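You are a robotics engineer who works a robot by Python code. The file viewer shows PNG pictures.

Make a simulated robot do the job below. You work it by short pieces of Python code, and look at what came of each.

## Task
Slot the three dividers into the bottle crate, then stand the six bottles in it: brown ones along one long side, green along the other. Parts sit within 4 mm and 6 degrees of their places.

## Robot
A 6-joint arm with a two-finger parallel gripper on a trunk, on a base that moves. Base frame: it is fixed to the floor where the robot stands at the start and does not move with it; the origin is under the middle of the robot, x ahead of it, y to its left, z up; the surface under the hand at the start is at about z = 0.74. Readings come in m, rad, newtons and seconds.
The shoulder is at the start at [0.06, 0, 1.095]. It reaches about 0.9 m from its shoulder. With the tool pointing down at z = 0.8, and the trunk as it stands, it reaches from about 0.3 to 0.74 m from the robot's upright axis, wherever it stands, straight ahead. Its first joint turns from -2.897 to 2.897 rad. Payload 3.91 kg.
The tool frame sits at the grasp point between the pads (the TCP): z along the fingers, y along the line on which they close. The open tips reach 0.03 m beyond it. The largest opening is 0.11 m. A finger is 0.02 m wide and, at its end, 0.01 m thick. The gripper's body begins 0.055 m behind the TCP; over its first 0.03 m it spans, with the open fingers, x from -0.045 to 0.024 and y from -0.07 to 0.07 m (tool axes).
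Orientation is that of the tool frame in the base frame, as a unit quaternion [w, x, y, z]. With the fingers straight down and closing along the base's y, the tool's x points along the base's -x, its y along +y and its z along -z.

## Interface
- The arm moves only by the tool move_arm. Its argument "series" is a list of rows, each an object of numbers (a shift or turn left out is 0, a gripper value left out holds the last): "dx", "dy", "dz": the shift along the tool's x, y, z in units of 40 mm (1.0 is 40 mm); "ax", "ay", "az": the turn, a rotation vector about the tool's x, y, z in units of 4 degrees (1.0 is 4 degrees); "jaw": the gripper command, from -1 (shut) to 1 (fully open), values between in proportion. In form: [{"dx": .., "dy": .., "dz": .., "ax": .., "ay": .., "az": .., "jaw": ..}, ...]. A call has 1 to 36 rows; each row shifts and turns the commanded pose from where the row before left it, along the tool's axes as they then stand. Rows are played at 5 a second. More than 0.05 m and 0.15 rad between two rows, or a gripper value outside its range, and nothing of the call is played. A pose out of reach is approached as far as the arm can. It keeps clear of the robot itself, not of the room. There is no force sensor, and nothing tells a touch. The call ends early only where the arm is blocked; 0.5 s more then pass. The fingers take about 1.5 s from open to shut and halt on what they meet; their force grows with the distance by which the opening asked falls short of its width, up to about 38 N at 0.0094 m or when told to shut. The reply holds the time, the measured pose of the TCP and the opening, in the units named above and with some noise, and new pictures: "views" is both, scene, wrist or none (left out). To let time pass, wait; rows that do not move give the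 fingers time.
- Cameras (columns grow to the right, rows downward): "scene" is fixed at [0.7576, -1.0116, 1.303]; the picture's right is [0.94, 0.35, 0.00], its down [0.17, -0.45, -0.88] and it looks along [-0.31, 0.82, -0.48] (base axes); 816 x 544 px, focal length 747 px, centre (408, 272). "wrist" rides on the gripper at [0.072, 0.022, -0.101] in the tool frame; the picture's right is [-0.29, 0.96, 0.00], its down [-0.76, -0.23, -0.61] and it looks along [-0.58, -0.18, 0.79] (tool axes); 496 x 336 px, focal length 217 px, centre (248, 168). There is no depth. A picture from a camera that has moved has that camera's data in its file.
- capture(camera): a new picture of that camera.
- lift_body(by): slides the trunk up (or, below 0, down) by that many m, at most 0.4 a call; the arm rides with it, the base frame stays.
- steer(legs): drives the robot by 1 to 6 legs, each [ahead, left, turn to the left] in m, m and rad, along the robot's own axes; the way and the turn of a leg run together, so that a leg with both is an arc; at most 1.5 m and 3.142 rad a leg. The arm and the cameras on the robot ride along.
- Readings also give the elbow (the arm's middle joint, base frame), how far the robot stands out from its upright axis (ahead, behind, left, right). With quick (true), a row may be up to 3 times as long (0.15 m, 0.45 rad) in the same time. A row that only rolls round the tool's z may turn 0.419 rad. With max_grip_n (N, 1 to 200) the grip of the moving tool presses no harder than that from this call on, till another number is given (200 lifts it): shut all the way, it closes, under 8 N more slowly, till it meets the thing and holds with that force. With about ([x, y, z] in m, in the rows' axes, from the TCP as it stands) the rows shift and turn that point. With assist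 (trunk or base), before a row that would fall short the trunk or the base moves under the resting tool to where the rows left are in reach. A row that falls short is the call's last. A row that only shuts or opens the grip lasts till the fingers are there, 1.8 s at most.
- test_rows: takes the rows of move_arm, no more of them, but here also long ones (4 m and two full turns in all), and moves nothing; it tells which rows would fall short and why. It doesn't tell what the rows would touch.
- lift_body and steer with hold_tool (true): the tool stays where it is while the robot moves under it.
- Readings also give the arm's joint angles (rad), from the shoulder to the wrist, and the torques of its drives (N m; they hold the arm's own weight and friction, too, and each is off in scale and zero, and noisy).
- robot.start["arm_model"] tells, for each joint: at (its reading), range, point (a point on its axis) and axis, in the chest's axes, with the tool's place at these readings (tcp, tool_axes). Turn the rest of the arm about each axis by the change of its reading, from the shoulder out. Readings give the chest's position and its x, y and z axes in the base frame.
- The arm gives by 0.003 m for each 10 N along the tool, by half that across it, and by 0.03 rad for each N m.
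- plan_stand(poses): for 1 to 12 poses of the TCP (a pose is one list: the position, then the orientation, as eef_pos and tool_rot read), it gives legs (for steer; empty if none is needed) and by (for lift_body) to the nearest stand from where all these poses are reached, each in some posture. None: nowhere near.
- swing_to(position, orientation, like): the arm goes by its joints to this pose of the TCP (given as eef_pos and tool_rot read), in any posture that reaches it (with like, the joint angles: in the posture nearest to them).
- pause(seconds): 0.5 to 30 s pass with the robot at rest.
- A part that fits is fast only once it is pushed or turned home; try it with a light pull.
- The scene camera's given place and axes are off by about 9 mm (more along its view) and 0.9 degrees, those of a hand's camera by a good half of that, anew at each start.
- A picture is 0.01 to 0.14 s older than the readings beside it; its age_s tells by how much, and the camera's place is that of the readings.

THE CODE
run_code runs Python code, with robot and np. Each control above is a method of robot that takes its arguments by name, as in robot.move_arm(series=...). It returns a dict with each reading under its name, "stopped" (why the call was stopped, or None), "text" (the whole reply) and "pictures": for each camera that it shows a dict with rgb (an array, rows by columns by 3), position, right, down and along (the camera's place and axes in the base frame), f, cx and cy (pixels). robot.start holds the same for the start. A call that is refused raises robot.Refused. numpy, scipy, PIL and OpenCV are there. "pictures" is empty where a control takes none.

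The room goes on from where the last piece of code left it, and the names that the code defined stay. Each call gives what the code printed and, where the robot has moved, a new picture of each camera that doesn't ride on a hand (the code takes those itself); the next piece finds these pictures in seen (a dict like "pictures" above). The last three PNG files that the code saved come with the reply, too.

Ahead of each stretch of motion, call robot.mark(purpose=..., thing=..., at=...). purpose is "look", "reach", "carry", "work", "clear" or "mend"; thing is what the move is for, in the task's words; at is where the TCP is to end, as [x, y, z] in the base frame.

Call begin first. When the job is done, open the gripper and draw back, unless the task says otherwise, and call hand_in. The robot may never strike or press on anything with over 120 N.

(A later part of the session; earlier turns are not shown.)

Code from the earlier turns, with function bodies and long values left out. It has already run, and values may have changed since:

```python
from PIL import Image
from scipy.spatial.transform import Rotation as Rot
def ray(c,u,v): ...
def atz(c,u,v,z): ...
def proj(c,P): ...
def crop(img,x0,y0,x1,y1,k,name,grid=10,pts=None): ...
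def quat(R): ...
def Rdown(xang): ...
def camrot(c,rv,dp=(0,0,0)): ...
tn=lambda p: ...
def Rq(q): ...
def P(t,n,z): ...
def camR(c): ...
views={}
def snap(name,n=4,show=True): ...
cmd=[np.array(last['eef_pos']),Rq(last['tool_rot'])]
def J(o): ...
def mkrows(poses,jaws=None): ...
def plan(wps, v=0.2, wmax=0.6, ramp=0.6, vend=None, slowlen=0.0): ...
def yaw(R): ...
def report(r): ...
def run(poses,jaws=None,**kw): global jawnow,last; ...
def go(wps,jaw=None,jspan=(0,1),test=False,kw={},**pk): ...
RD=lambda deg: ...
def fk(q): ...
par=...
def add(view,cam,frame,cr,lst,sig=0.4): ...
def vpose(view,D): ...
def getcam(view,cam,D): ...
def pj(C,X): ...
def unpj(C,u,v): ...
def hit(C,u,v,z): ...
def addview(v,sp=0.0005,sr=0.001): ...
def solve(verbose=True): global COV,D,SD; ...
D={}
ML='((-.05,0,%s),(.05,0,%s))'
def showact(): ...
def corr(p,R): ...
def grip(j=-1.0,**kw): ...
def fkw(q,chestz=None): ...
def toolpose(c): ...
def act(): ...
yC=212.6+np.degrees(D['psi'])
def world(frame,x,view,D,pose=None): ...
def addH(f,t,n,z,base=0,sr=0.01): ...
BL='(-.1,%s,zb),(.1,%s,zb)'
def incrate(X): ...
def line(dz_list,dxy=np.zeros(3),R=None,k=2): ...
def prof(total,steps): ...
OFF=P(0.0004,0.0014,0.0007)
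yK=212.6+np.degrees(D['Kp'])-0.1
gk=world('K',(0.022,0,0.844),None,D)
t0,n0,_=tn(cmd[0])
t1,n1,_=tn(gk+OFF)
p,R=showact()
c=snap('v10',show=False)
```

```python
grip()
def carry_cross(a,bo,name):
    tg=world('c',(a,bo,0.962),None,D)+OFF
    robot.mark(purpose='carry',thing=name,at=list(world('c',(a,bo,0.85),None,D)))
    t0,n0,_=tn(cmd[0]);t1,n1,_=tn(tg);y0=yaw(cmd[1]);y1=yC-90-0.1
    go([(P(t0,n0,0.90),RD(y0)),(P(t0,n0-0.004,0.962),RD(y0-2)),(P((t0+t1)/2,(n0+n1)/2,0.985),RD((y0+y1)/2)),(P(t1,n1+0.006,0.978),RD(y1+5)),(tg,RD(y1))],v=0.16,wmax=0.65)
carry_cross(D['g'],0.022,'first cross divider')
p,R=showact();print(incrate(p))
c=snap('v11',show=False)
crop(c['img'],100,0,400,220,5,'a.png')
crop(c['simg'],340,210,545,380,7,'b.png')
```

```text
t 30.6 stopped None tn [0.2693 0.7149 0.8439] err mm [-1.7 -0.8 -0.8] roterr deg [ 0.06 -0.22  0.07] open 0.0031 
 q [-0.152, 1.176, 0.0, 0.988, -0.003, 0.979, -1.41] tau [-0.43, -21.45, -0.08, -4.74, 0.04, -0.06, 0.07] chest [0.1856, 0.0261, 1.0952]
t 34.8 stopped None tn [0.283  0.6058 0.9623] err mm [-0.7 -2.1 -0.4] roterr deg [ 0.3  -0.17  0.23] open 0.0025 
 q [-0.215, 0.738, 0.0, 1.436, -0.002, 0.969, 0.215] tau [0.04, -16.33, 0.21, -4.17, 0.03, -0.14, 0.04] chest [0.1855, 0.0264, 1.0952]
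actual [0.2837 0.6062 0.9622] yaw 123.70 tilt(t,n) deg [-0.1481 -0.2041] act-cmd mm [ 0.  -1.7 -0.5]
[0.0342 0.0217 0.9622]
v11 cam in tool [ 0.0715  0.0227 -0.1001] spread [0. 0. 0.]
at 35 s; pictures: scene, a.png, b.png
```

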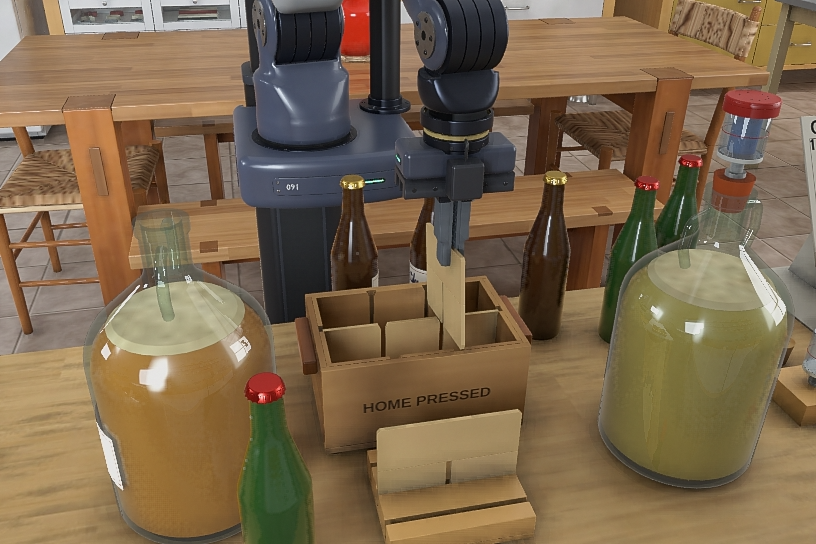

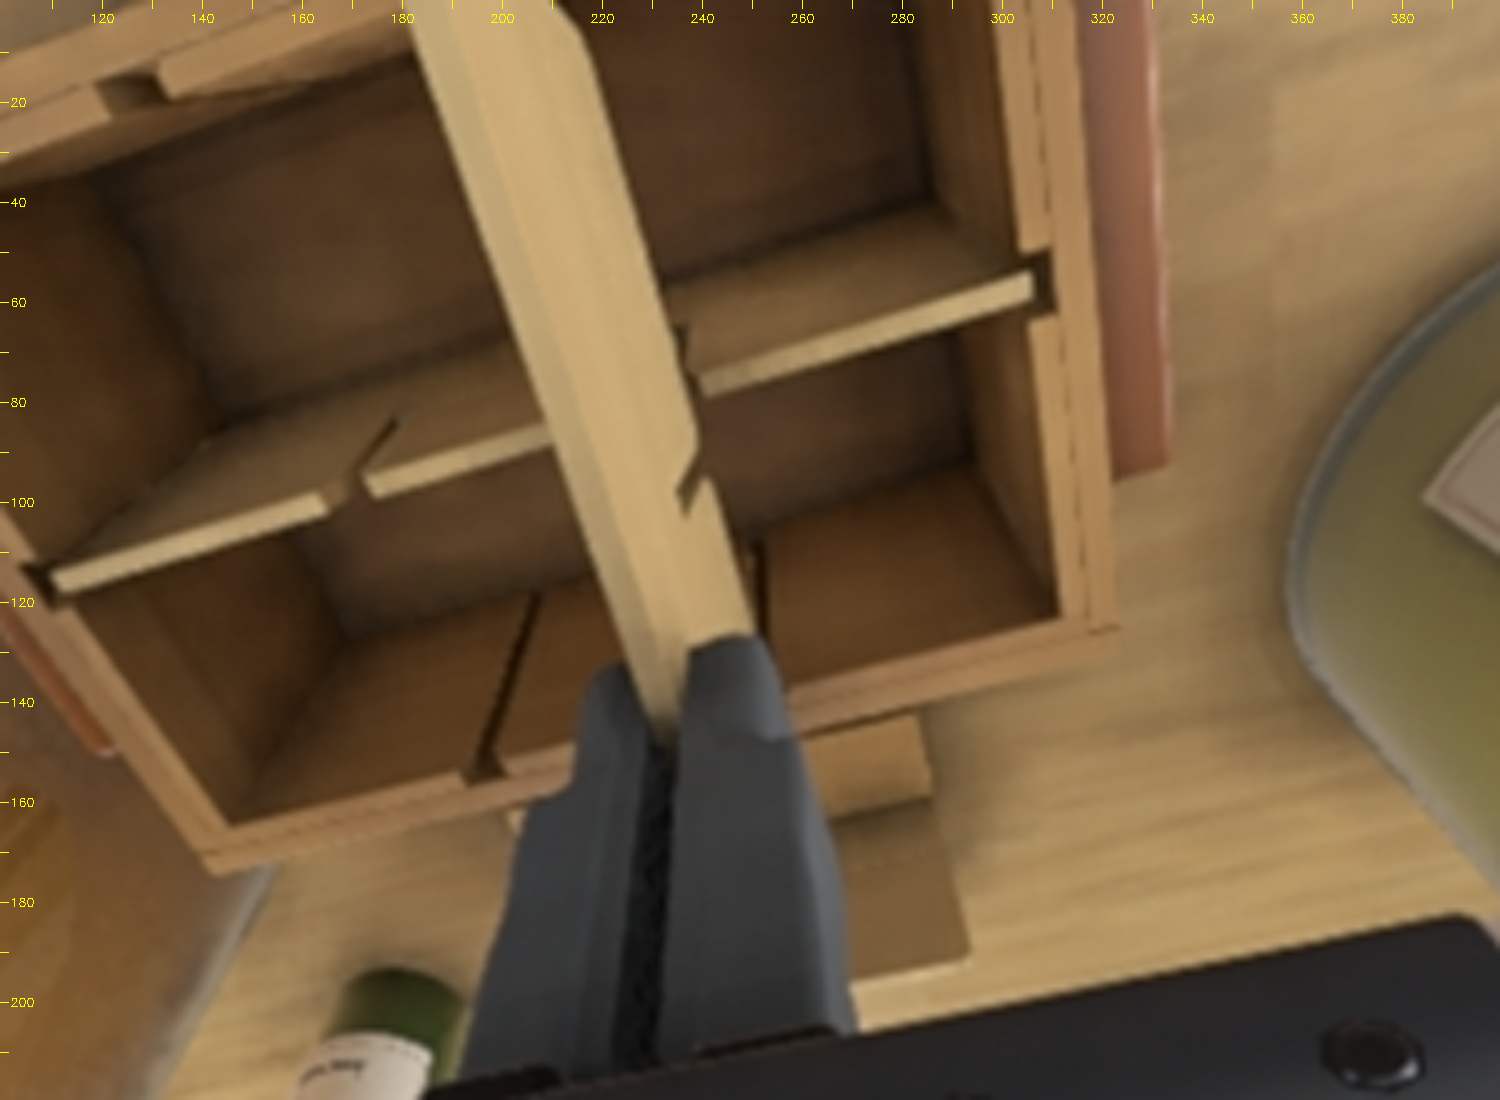

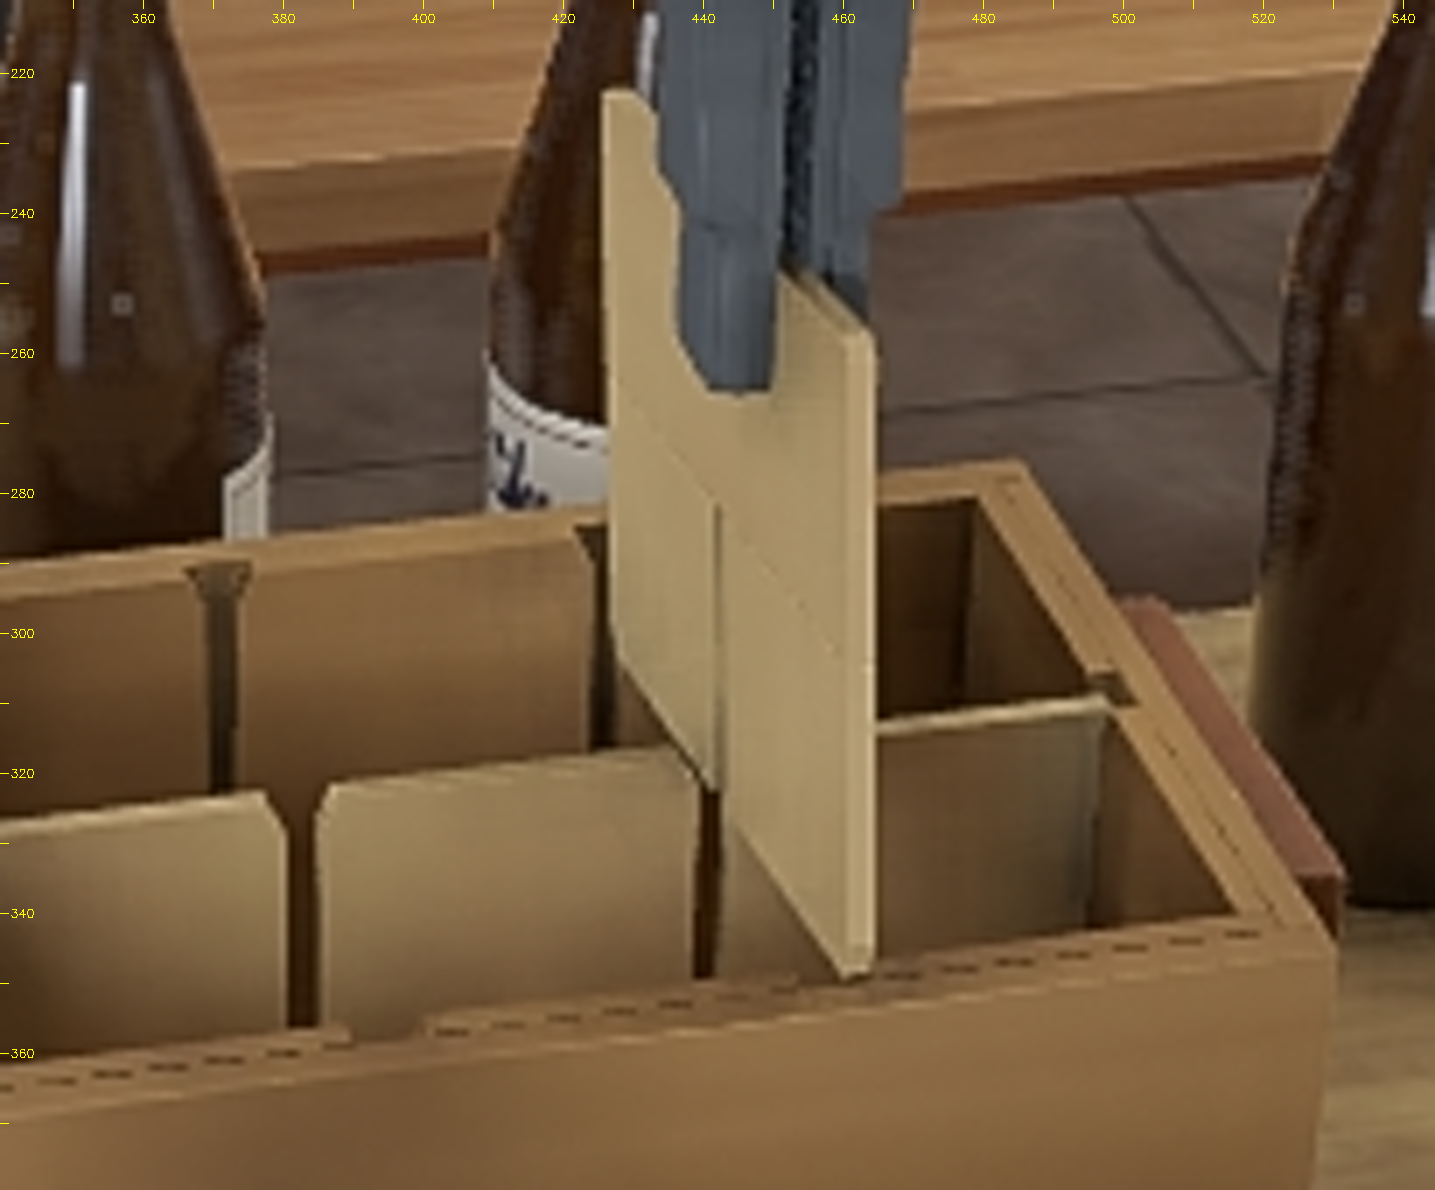

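```python
addview('v11');addH('HC1',.283,.585,.955,base=-np.pi/2);par['HC1q']=(0,.2);par['HC1z']=(.955,.03)
addH('HL2',.249,.585,.85)
add('v11','w','c',(100,0,5),[('-Ia,Ib,zt',228,826),('Ia,Ib,zt',1062,615),('-La,Lb,zt',213,877),('La,Lb,zt',1122,650),('-g-gm,-Ib-gd,zt',93,88),('-g+gm,-Ib-gd,zt',153,67),('-g-gm,-Ib,zt',112,120),('-g+gm,-Ib,zt',170,100),('Ia+gd,-gm,zt',1052,248),('Ia+gd,gm,zt',1057,313),('Ia,gm,zt',1029,321),('Ia,-gm,zt',1022,256),('-Ia-gd,-gm,zt',21,569),('-Ia-gd,gm,zt',51,612)])
add('v11','w','HL2',(100,0,5),[('-Ll,0,Lz',58,583),('-g-sm,0,Lz',323,503),('-g+sm,0,Lz',370,488),('g+sm,0,Lz',703,385),('Ll,0,Lz',1032,286)],.5)
add('v9','s','HL2',(285,240,6),[('-g-sm,0,Lz',556,503),('-g+sm,0,Lz',617,495),('g-sm,0,Lz',910,460),('g+sm,0,Lz',967,454)],.5)
add('v11','w','HC1',(100,0,5),[(ML%('Cz','Cz'),435,20),(ML%('Cz','Cz'),640,660),(BL%('-th','-th'),608,90),(BL%('-th','-th'),745,600),('0,-th,zs',686,508)],.7)
add('v11','s','HC1',(340,210,7),[('Cl,0,Cz',850,332),('Cl,0,zb',855,977),('-Cl,0,Cz',618,89),('(-Ch,th,.76),(-Ch,th,.83)',604,150),('(-Ch,th,.76),(-Ch,th,.83)',612,620),('(Ch,0,.76),(Ch,0,.83)',860,400),('(Ch,0,.76),(Ch,0,.83)',860,900),('0,th,zs',719,504),(BL%('th','th'),640,690),(BL%('th','th'),790,900)],.5)
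solve()
for x in [(-D['Ch'],0,D['zb']),(0,0,D['zb']),(D['Ch'],0,D['zb']),(-D['Ch'],0,D['Cz']),(D['Ch'],0,D['Cz'])]: print(incrate(world('HC1',x,None,D)))
print(incrate(vpose('v11',D)[0]))
for x in [(-D['g'],0,D['Lz']),(D['g'],0,D['Lz'])]: print(incrate(world('HL2',x,None,D)))
```

```text
rms 0.7468039214977467
  big v6 w -g-gm,-Ib-gd,zt [-0.3132 -1.5365]
tc=0.2492(0.3), nc=0.5852(0.3), psi=0.0171(1.5), zt=0.8524(1.0), La=0.1115(0.2), Lb=0.0772(0.2), Ia=0.0995(0.2), Ib=0.0656(0.1), g=0.0339(0.1), gm=0.0052(0.1), gd=0.0050(0.1), zf=0.7566(1.6), z0=0.7428(1.3), fw=0.0095(0.1), fz=0.0301(0.9), fo=0.0008(0.2), wx=0.0005(0.3), wy=0.0049(0.3), wz=0.0002(1.0), wa=0.0034(1.4), wb=0.0153(1.3), wc=-0.0050(1.4), wk=0.0004(1.5), wf=-0.0001(0.9), sx=0.0074(1.4), sy=-0.0130(1.4), sz=-0.0012(1.9), sa=-0.0063(1.9), sb=0.0055(1.8), sc=-0.0102(1.1), sk=0.0001(2.0), sf=-0.0000(1.0), Lt=0.2496(0.4), Ln=0.7902(0.4), Lp=0.0088(2.5), Mt=0.2492(0.4), Mn=0.7526(0.3), Mp=0.0078(3.0), Kt=0.2487(0.4), Kn=0.7147(0.3), Kp=0.0092(2.9), Lz=0.8450(1.1), Cz=0.8454(1.1), Ll=0.1005(0.3), Cl=0.0667(0.2), sm=0.0057(0.1), th=0.0022(0.2), Lh=0.1039(0.4), Ch=0.0700(0.3), zs=0.7948(1.1), ft=0.0101(0.7), zb=0.7448(1.2), HLt=0.2490(0.3), HLn=0.5856(0.4), HLz=0.9635(1.0), HLp=0.0198(3.7), HLr=-0.0014(3.6), HLq=-0.0024(2.8), HC1t=0.2831(0.4), HC1n=0.5815(0.6), HC1z=0.9473(1.1), HC1p=0.0133(3.2), HC1r=0.0046(3.6), HC1q=0.1703(5.7), HL2t=0.2495(0.3), HL2n=0.5854(0.3), HL2z=0.8508(1.1), HL2p=0.0191(3.3), HL2r=-0.0000(10.0), HL2q=0.0049(6.2)
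[ 0.0347 -0.0551  0.8362]
[0.0344 0.0139 0.8481]
[0.0341 0.0829 0.86  ]
[ 0.0343 -0.0722  0.9354]
[0.0337 0.0659 0.9591]
[0.034  0.0213 0.9624]
[-0.0336  0.0002  0.8507]
[0.0341 0.0001 0.851 ]
at 35 s; pictures: none, as the robot has not moved
```

```python
def frame_pose(f,top):
    o=world(f,(0,0,top),None,D)
    ax=np.stack([world(f,(1,0,top),None,D)-o,o-world(f,(0,1,top),None,D),world(f,(0,0,top+1),None,D)-o],1)
    return o,ax
def want_cross(a,ztop,b=0):
    o=world('c',(a,b,ztop),None,D); ea=world('c',(1,0,0),None,D)-world('c',(0,0,0),None,D); eb=world('c',(0,1,0),None,D)-world('c',(0,0,0),None,D)
    return o,np.stack([eb,ea,[0,0,1]],1)
def cmd_for(cur,want):
    Q=want[1]@cur[1].T; return want[0]+Q@(cmd[0]-cur[0]),Q@cmd[1]
cur=frame_pose('HC1',D['Cz']);print(np.linalg.det(cur[1]),np.linalg.det(want_cross(0,0)[1]))
p1,R1=cmd_for(cur,want_cross(D['g'],0.9585))
print(incrate(p1),np.degrees(tn(Rot.from_matrix(R1@cmd[1].T).as_rotvec())))
robot.mark(purpose='mend',thing='first cross divider',at=list(p1))
def interp(p1,R1,fr,zlead=0):
    p0,R0=cmd[0].copy(),cmd[1].copy();rv=Rot.from_matrix(R1@R0.T).as_rotvec()
    return [(p0+(p1-p0)*f+[0,0,zlead*np.sin(np.pi*f)],Rot.from_rotvec(rv*f).as_matrix()@R0) for f in fr]
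run(interp(p1,R1,[.15,.5,.85,1],0.002))
p,R=showact();print(incrate(p))
c=snap('v12',show=False)
crop(c['img'],100,0,400,220,5,'a.png')
crop(c['simg'],340,210,545,380,7,'b.png')
```

```text
1.0 0.9999999999999999
[0.0341 0.0287 0.9692] [ 9.7548 -0.4095  0.2179]
t 35.8 stopped None tn [0.2819 0.6113 0.9688] err mm [-2.  -2.  -0.4] roterr deg [ 0.08 -0.08  0.06] open 0.0025 
 q [-0.201, 0.817, 0.0, 1.276, 0.03, 1.216, 0.185] tau [-0.37, -17.55, 0.2, -4.76, 0.16, 0.13, 0.02] chest [0.1856, 0.0262, 1.0952]
actual [0.2835 0.612  0.9691] yaw 123.73 tilt(t,n) deg [-0.4996 -9.7621] act-cmd mm [-0.4 -1.3 -0.2]
[0.0338 0.0273 0.9691]
v12 cam in tool [ 0.0706  0.0236 -0.1014] spread [0. 0. 0.]
at 36 s; pictures: scene, a.png, b.png
```

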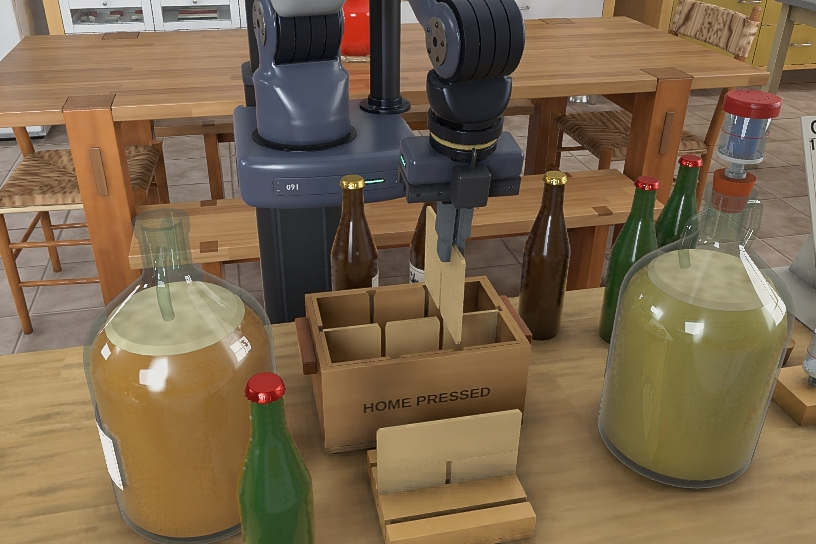

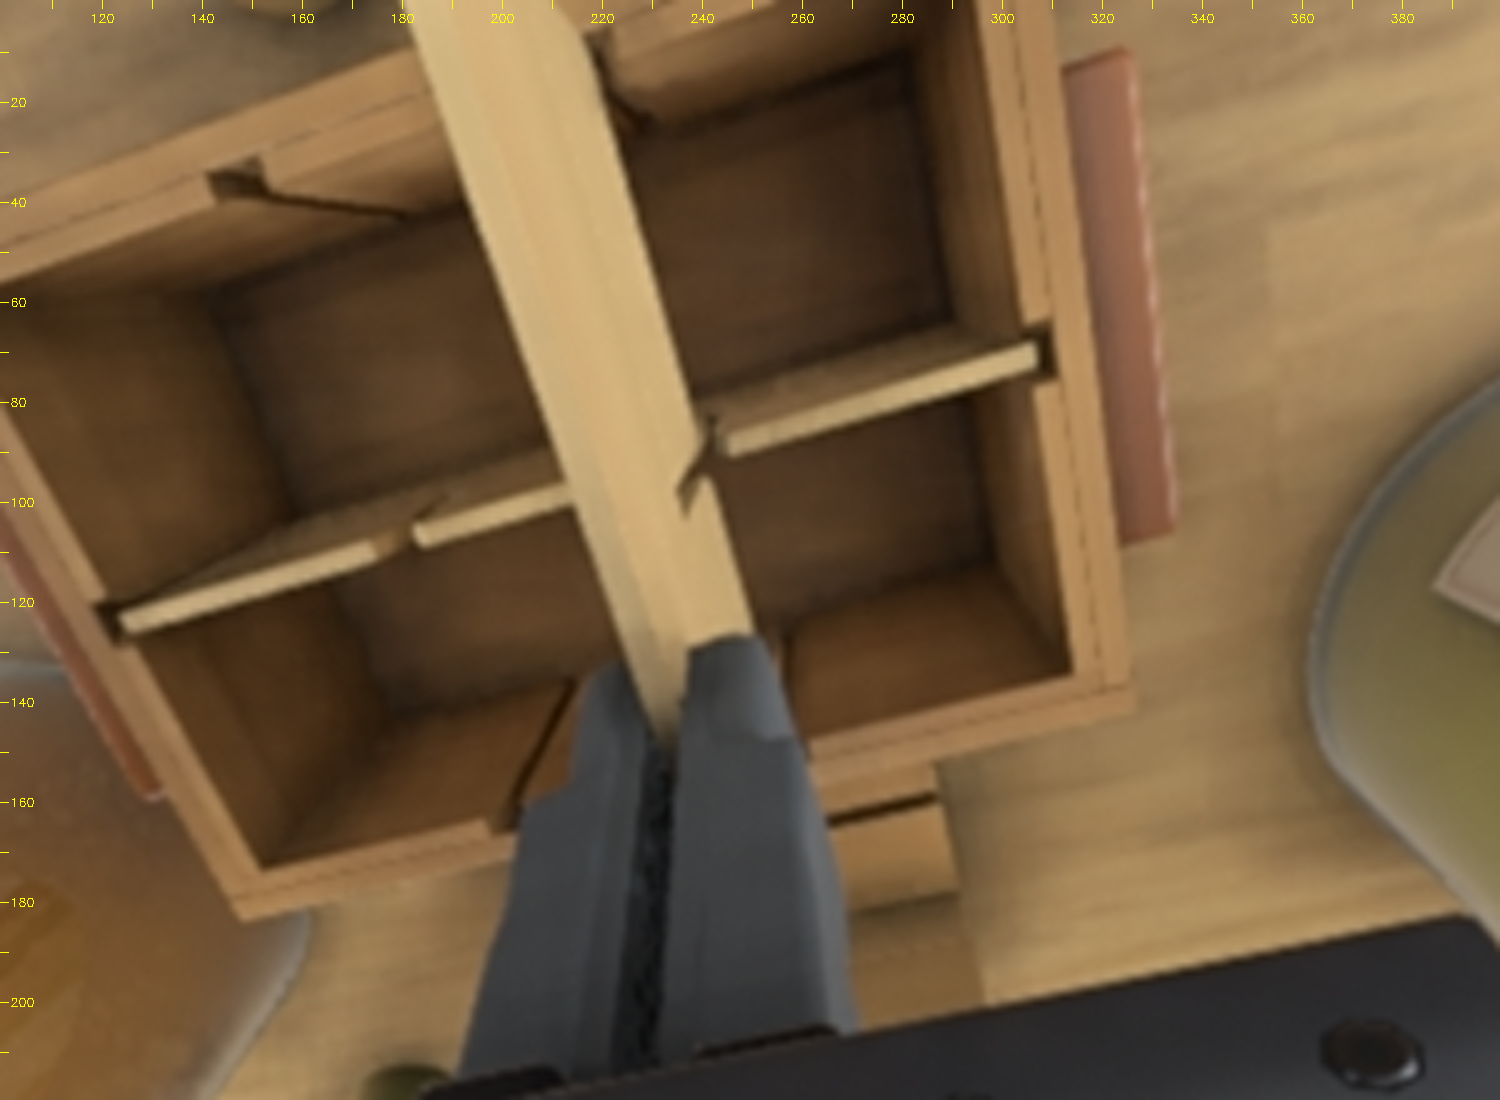

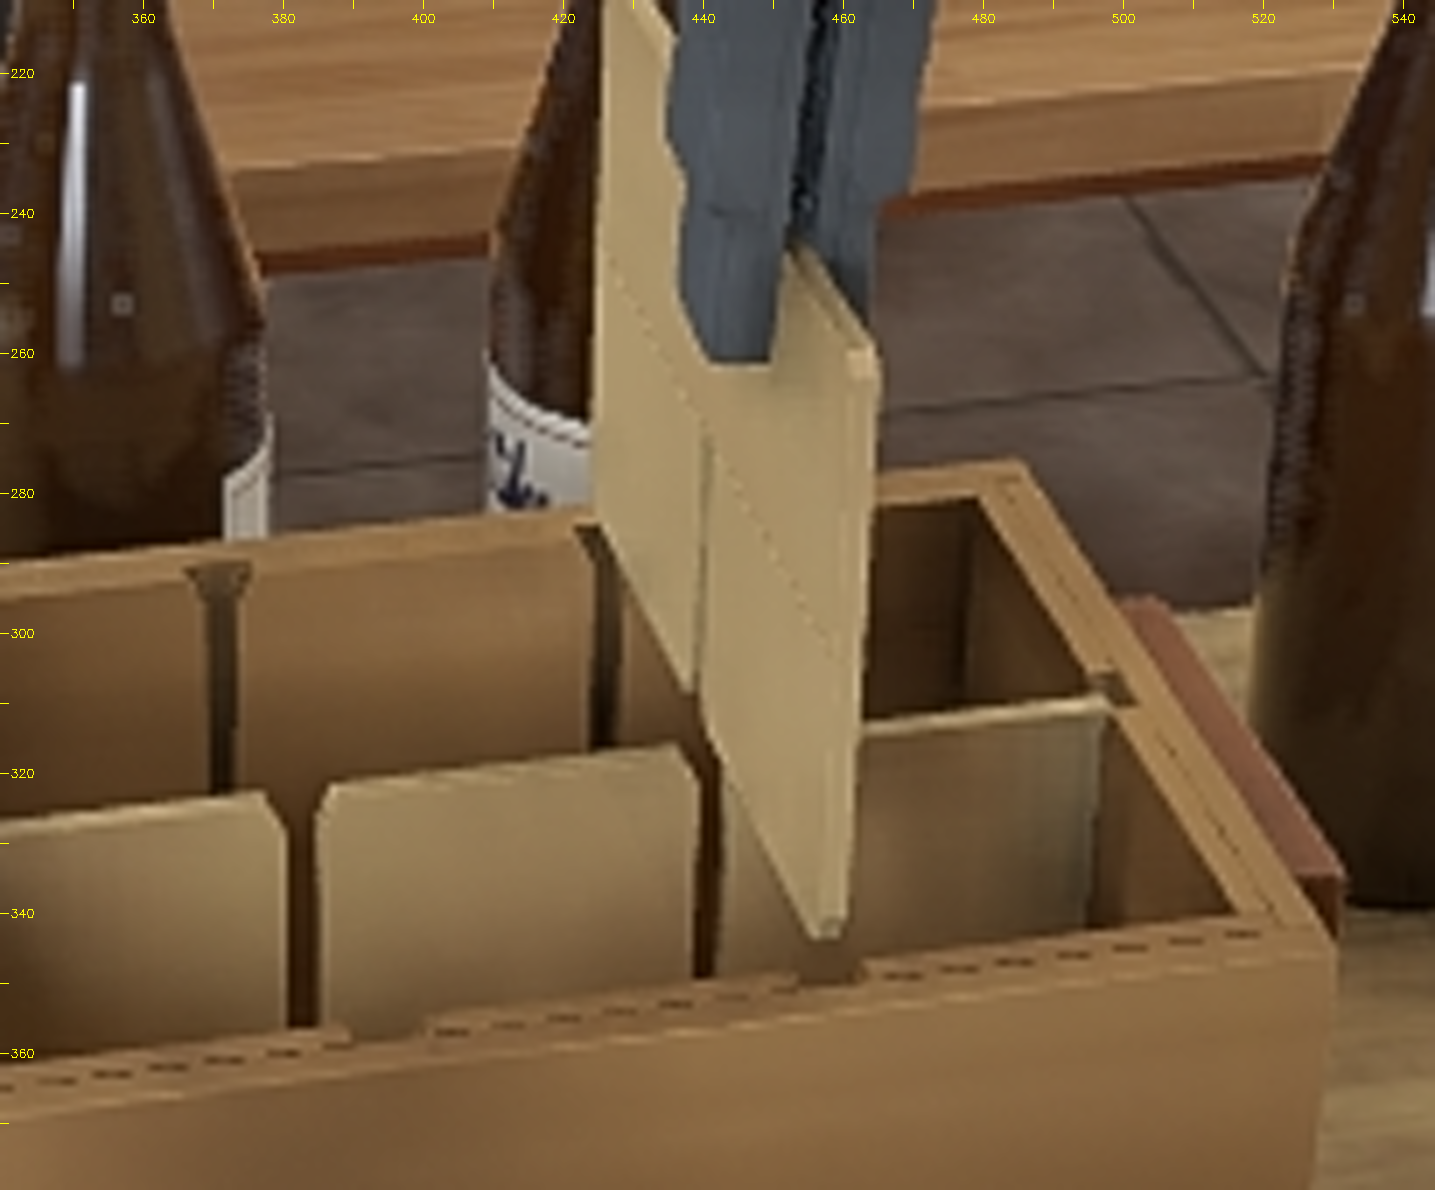

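```python
addview('v12');addH('HC2',.283,.585,.9585,base=-np.pi/2);par['HC2q']=(0,.05)
add('v12','w','c',(100,0,5),[('-Ia,Ib,zt',262,869),('Ia,Ib,zt',1072,673),('-La,Lb,zt',240,923),('La,Lb,zt',1136,709),('-g-gm,-Ib-gd,zt',205,175),('-g+gm,-Ib-gd,zt',260,155),('-g-gm,-Ib,zt',218,203),('Ia+gd,-gm,zt',1052,318),('Ia+gd,gm,zt',1057,377),('-Ia-gd,-gm,zt',93,605),('-Ia-gd,gm,zt',115,647)])
add('v12','w','HC2',(100,0,5),[(ML%('Cz','Cz'),435,20),(ML%('Cz','Cz'),640,660),(BL%('-th','-th'),608,90),(BL%('-th','-th'),745,600),('0,-th,zs',686,508)],.7)
add('v12','s','HC2',(340,210,7),[('Cl,0,Cz',857,347),('Cl,0,zb',824,939),('(-Ch,th,.76),(-Ch,th,.83)',603,30),('(-Ch,th,.76),(-Ch,th,.83)',594,480),('(Ch,0,.76),(Ch,0,.83)',862,400),('(Ch,0,.76),(Ch,0,.83)',835,900),('0,th,zs',709,438),(BL%('th','th'),625,570),(BL%('th','th'),775,865)],.5)
solve(False)
def showC(f):
    for x in [(-D['Ch'],0,D['zb']),(0,0,D['zb']),(D['Ch'],0,D['zb']),(-D['Ch'],0,D['Cz']),(D['Ch'],0,D['Cz'])]: print(incrate(world(f,x,None,D)))
    print([(k,round(D[f+k],4),round(SD[f+k],4)) for k in 'tnzprq'])
showC('HC2');print(incrate(vpose('v12',D)[0]))
d=np.abs(views['v12']['simg'].astype(int)-views['v6']['simg'].astype(int)).sum(2)
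Image.fromarray(np.clip(d*2,0,255).astype(np.uint8)).resize((1632,1088)).save('a.png')
```

```text
rms 0.7303529161225379
  big v6 w -g-gm,-Ib-gd,zt [-0.3415 -1.5747]
[ 0.0339 -0.0692  0.8577]
[0.0335 0.0009 0.8578]
[0.0332 0.071  0.8579]
[ 0.0338 -0.0694  0.9582]
[0.033  0.0708 0.9585]
[('t', np.float64(0.2827), np.float64(0.0003)), ('n', np.float64(0.5854), np.float64(0.0006)), ('z', np.float64(0.9583), np.float64(0.0011)), ('p', np.float64(0.0117), np.float64(0.0033)), ('r', np.float64(0.0015), np.float64(0.0034)), ('q', np.float64(0.0018), np.float64(0.0074))]
[0.0336 0.0273 0.9693]
at 36 s; pictures: a.png
```

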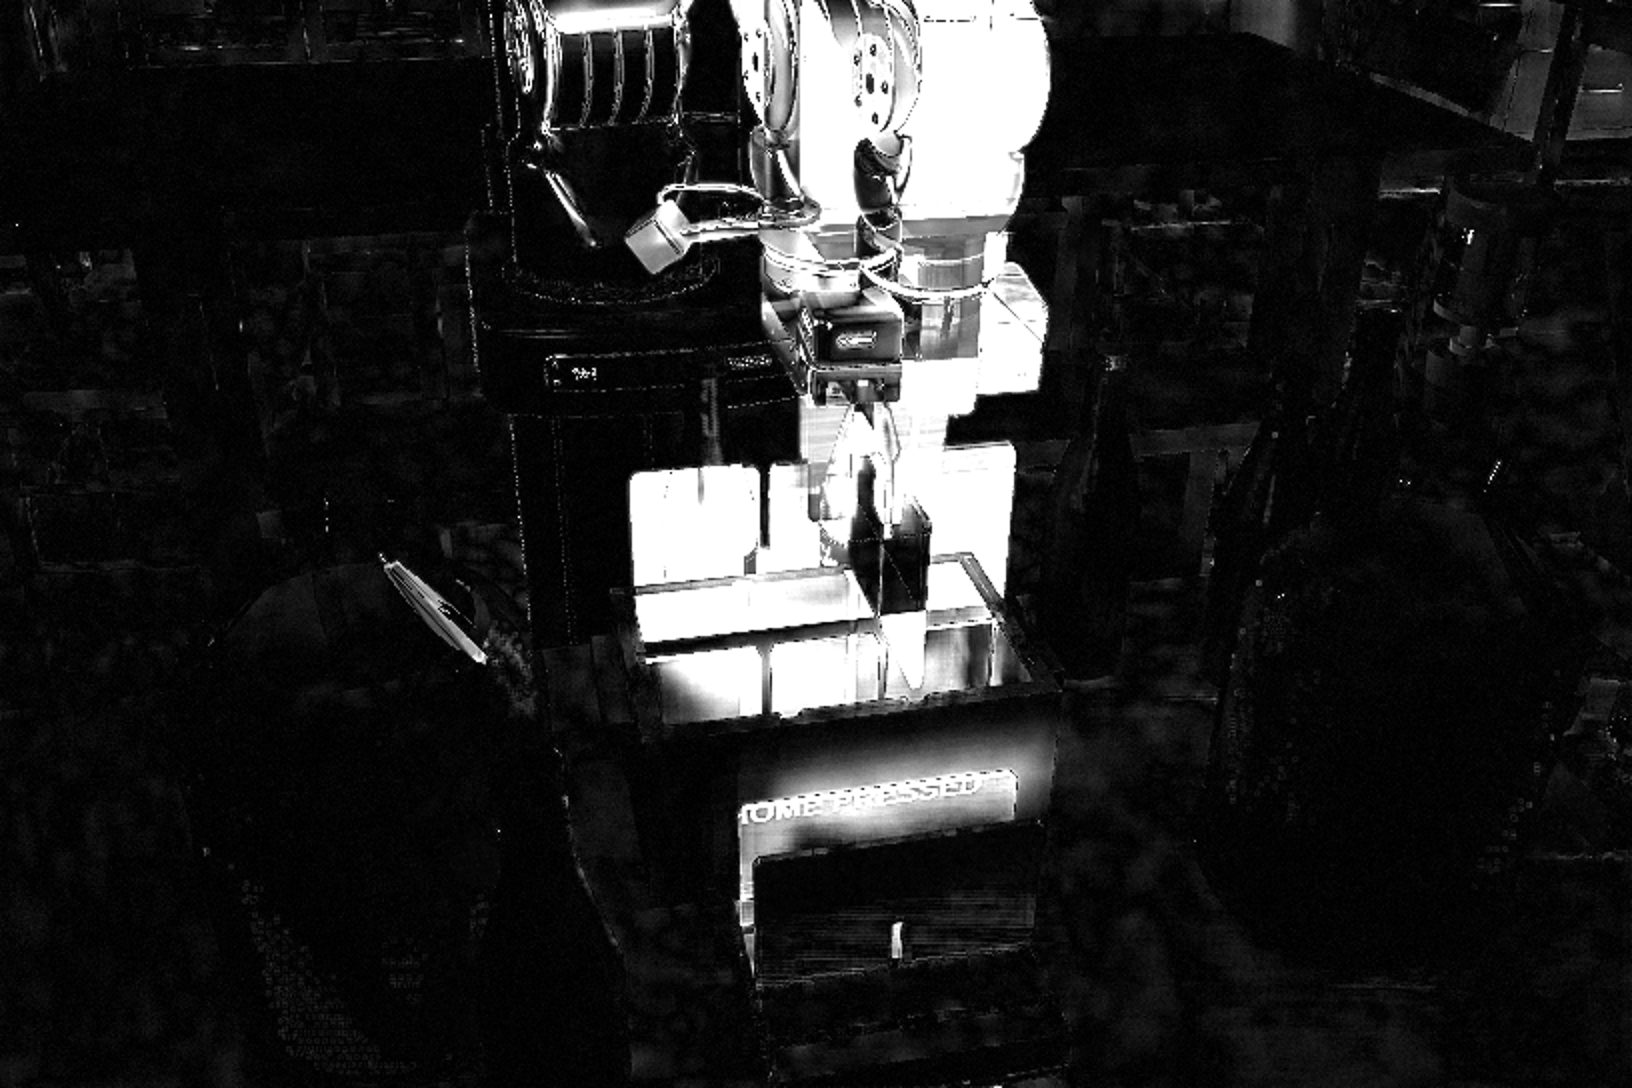

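```python
robot.mark(purpose='carry',thing='first cross divider',at=list(cmd[0]-[0,0,0.108]))
poses=line(prof(-0.110,[2,3,4,5,6,8,10,11,11,11,11,10,8,5,3,2]),P(0.0004,-0.0005,0),Rot.from_rotvec([0,0,0.003]).as_matrix()@cmd[1])
run(poses);p,R=showact();print(incrate(p))
c=snap('v13',show=False)
crop(c['img'],60,0,460,220,3,'a.png')
crop(c['simg'],285,240,545,400,6,'b.png')
```

```text
t 39.3 stopped None tn [0.2829 0.6111 0.8619] err mm [-1.3 -1.7  2.7] roterr deg [ 0.24 -0.05 -0.27] open 0.0025 
 q [-0.199, 1.016, 0.0, 1.292, 0.037, 1.005, 0.176] tau [-0.98, -16.69, 0.22, -1.94, -0.06, -0.35, 0.11] chest [0.1853, 0.0265, 1.0954]
actual [0.2832 0.6117 0.862 ] yaw 123.60 tilt(t,n) deg [-0.4153 -9.9733] act-cmd mm [-1.  -1.1  2.8]
[0.0335 0.0271 0.862 ]
v13 cam in tool [ 0.071   0.0217 -0.1016] spread [0. 0. 0.]
at 39 s; pictures: scene, a.png, b.png
```

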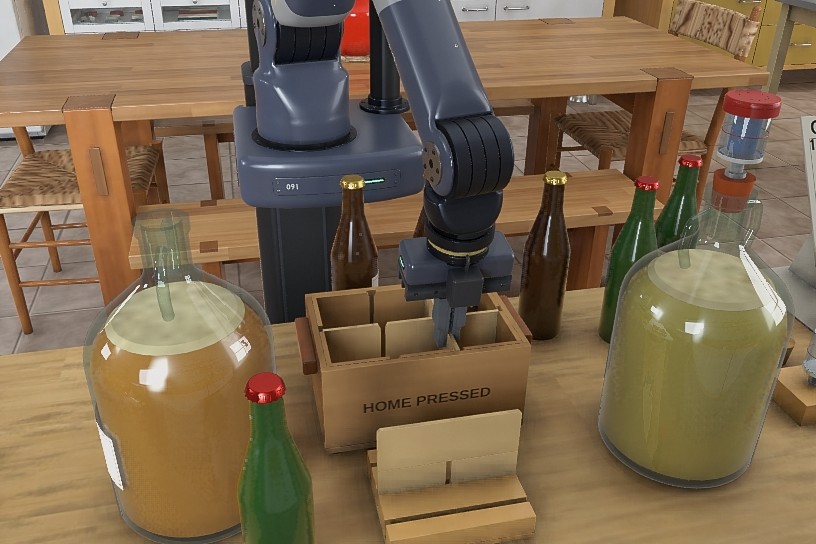

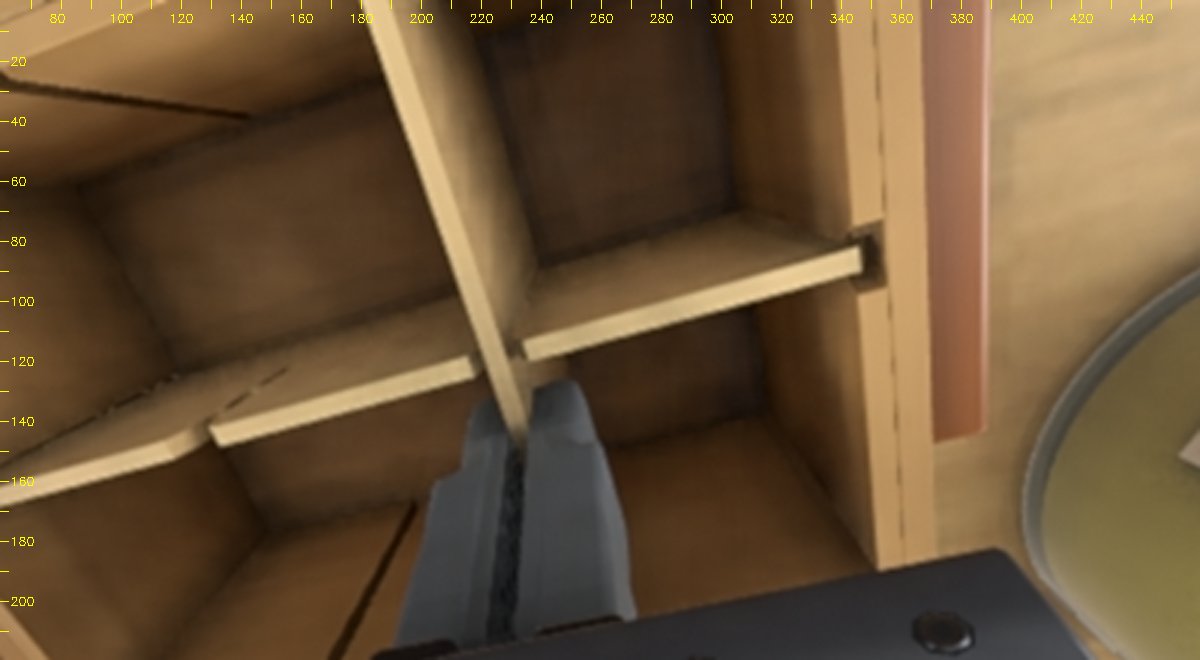

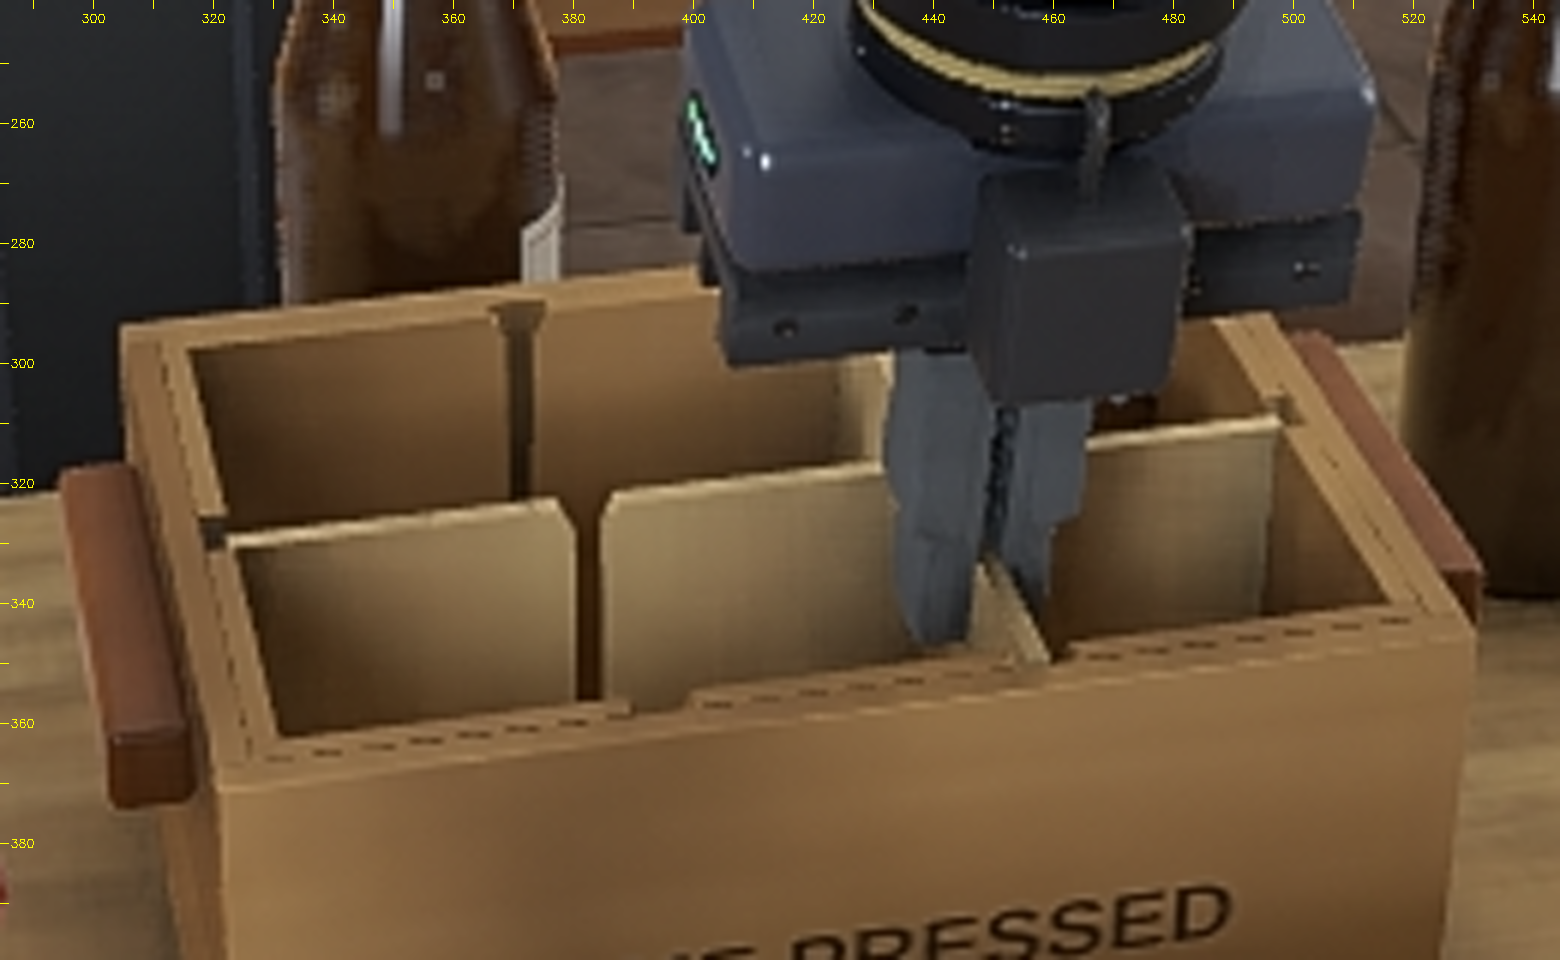

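```python
robot.mark(purpose='clear',thing='first cross divider',at=list(cmd[0]+[0,0,0.04]))
grip(J(0.026))
OFF=P(0.0006,0.0009,0.0005)
yM=212.6+np.degrees(D['Mp'])-0.05
gk=world('M',(0.019,0,0.836),None,D)
robot.mark(purpose='reach',thing='second cross divider',at=list(gk))
t0,n0,_=tn(cmd[0]);t1,n1,_=tn(gk+OFF)
def slerp(R0,R1,f): return Rot.from_rotvec(Rot.from_matrix(R1@R0.T).as_rotvec()*f).as_matrix()@R0
R0=cmd[1].copy();R1=RD(yM)
go([(P(t0,n0+0.003,0.895),R0),(P((t0+t1)/2,(n0+n1)/2,0.92),slerp(R0,R1,.5)),(P(t1,n1-0.003,0.895),slerp(R0,R1,.98)),(P(t1,n1,0.875),R1),(gk+OFF,R1)],v=0.15,wmax=0.68,vend=0.07,slowlen=0.03)
p,R=showact();print(R.T@(world('M',(0,0,D['Cz']),None,D)-p))
c=snap('v14',show=False)
crop(c['img'],130,0,400,220,5,'a.png')
crop(c['simg'],285,260,545,544,5,'b.png')
```

```text
t 40.1 stopped None tn [0.2833 0.6093 0.859 ] err mm [-1.  -3.5 -0.2] roterr deg [-0.03 -0.26  0.16] open 0.0258 
 q [-0.201, 1.018, 0.0, 1.299, 0.031, 0.993, 0.176] tau [-0.46, -19.66, 0.17, -3.26, 0.04, 0.04, 0.03] chest [0.1855, 0.0262, 1.0952]
t 44.4 stopped None tn [0.266  0.7513 0.8363] err mm [-2.8 -2.1 -0.2] roterr deg [ 0.21 -0.3   0.1 ] open 0.0258 
 q [-0.138, 1.281, 0.0, 0.784, -0.005, 1.08, -1.421] tau [-0.42, -23.07, 0.14, -4.57, 0.02, -0.16, 0.01] chest [0.1857, 0.026, 1.0952]
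actual [0.2672 0.7519 0.8362] yaw 213.04 tilt(t,n) deg [-0.3325 -0.1702] act-cmd mm [-1.6 -1.5 -0.3]
[ 0.0181 -0.0006 -0.009 ]
v14 cam in tool [ 0.0703  0.0204 -0.101 ] spread [0. 0. 0.]
at 44 s; pictures: scene, a.png, b.png
```

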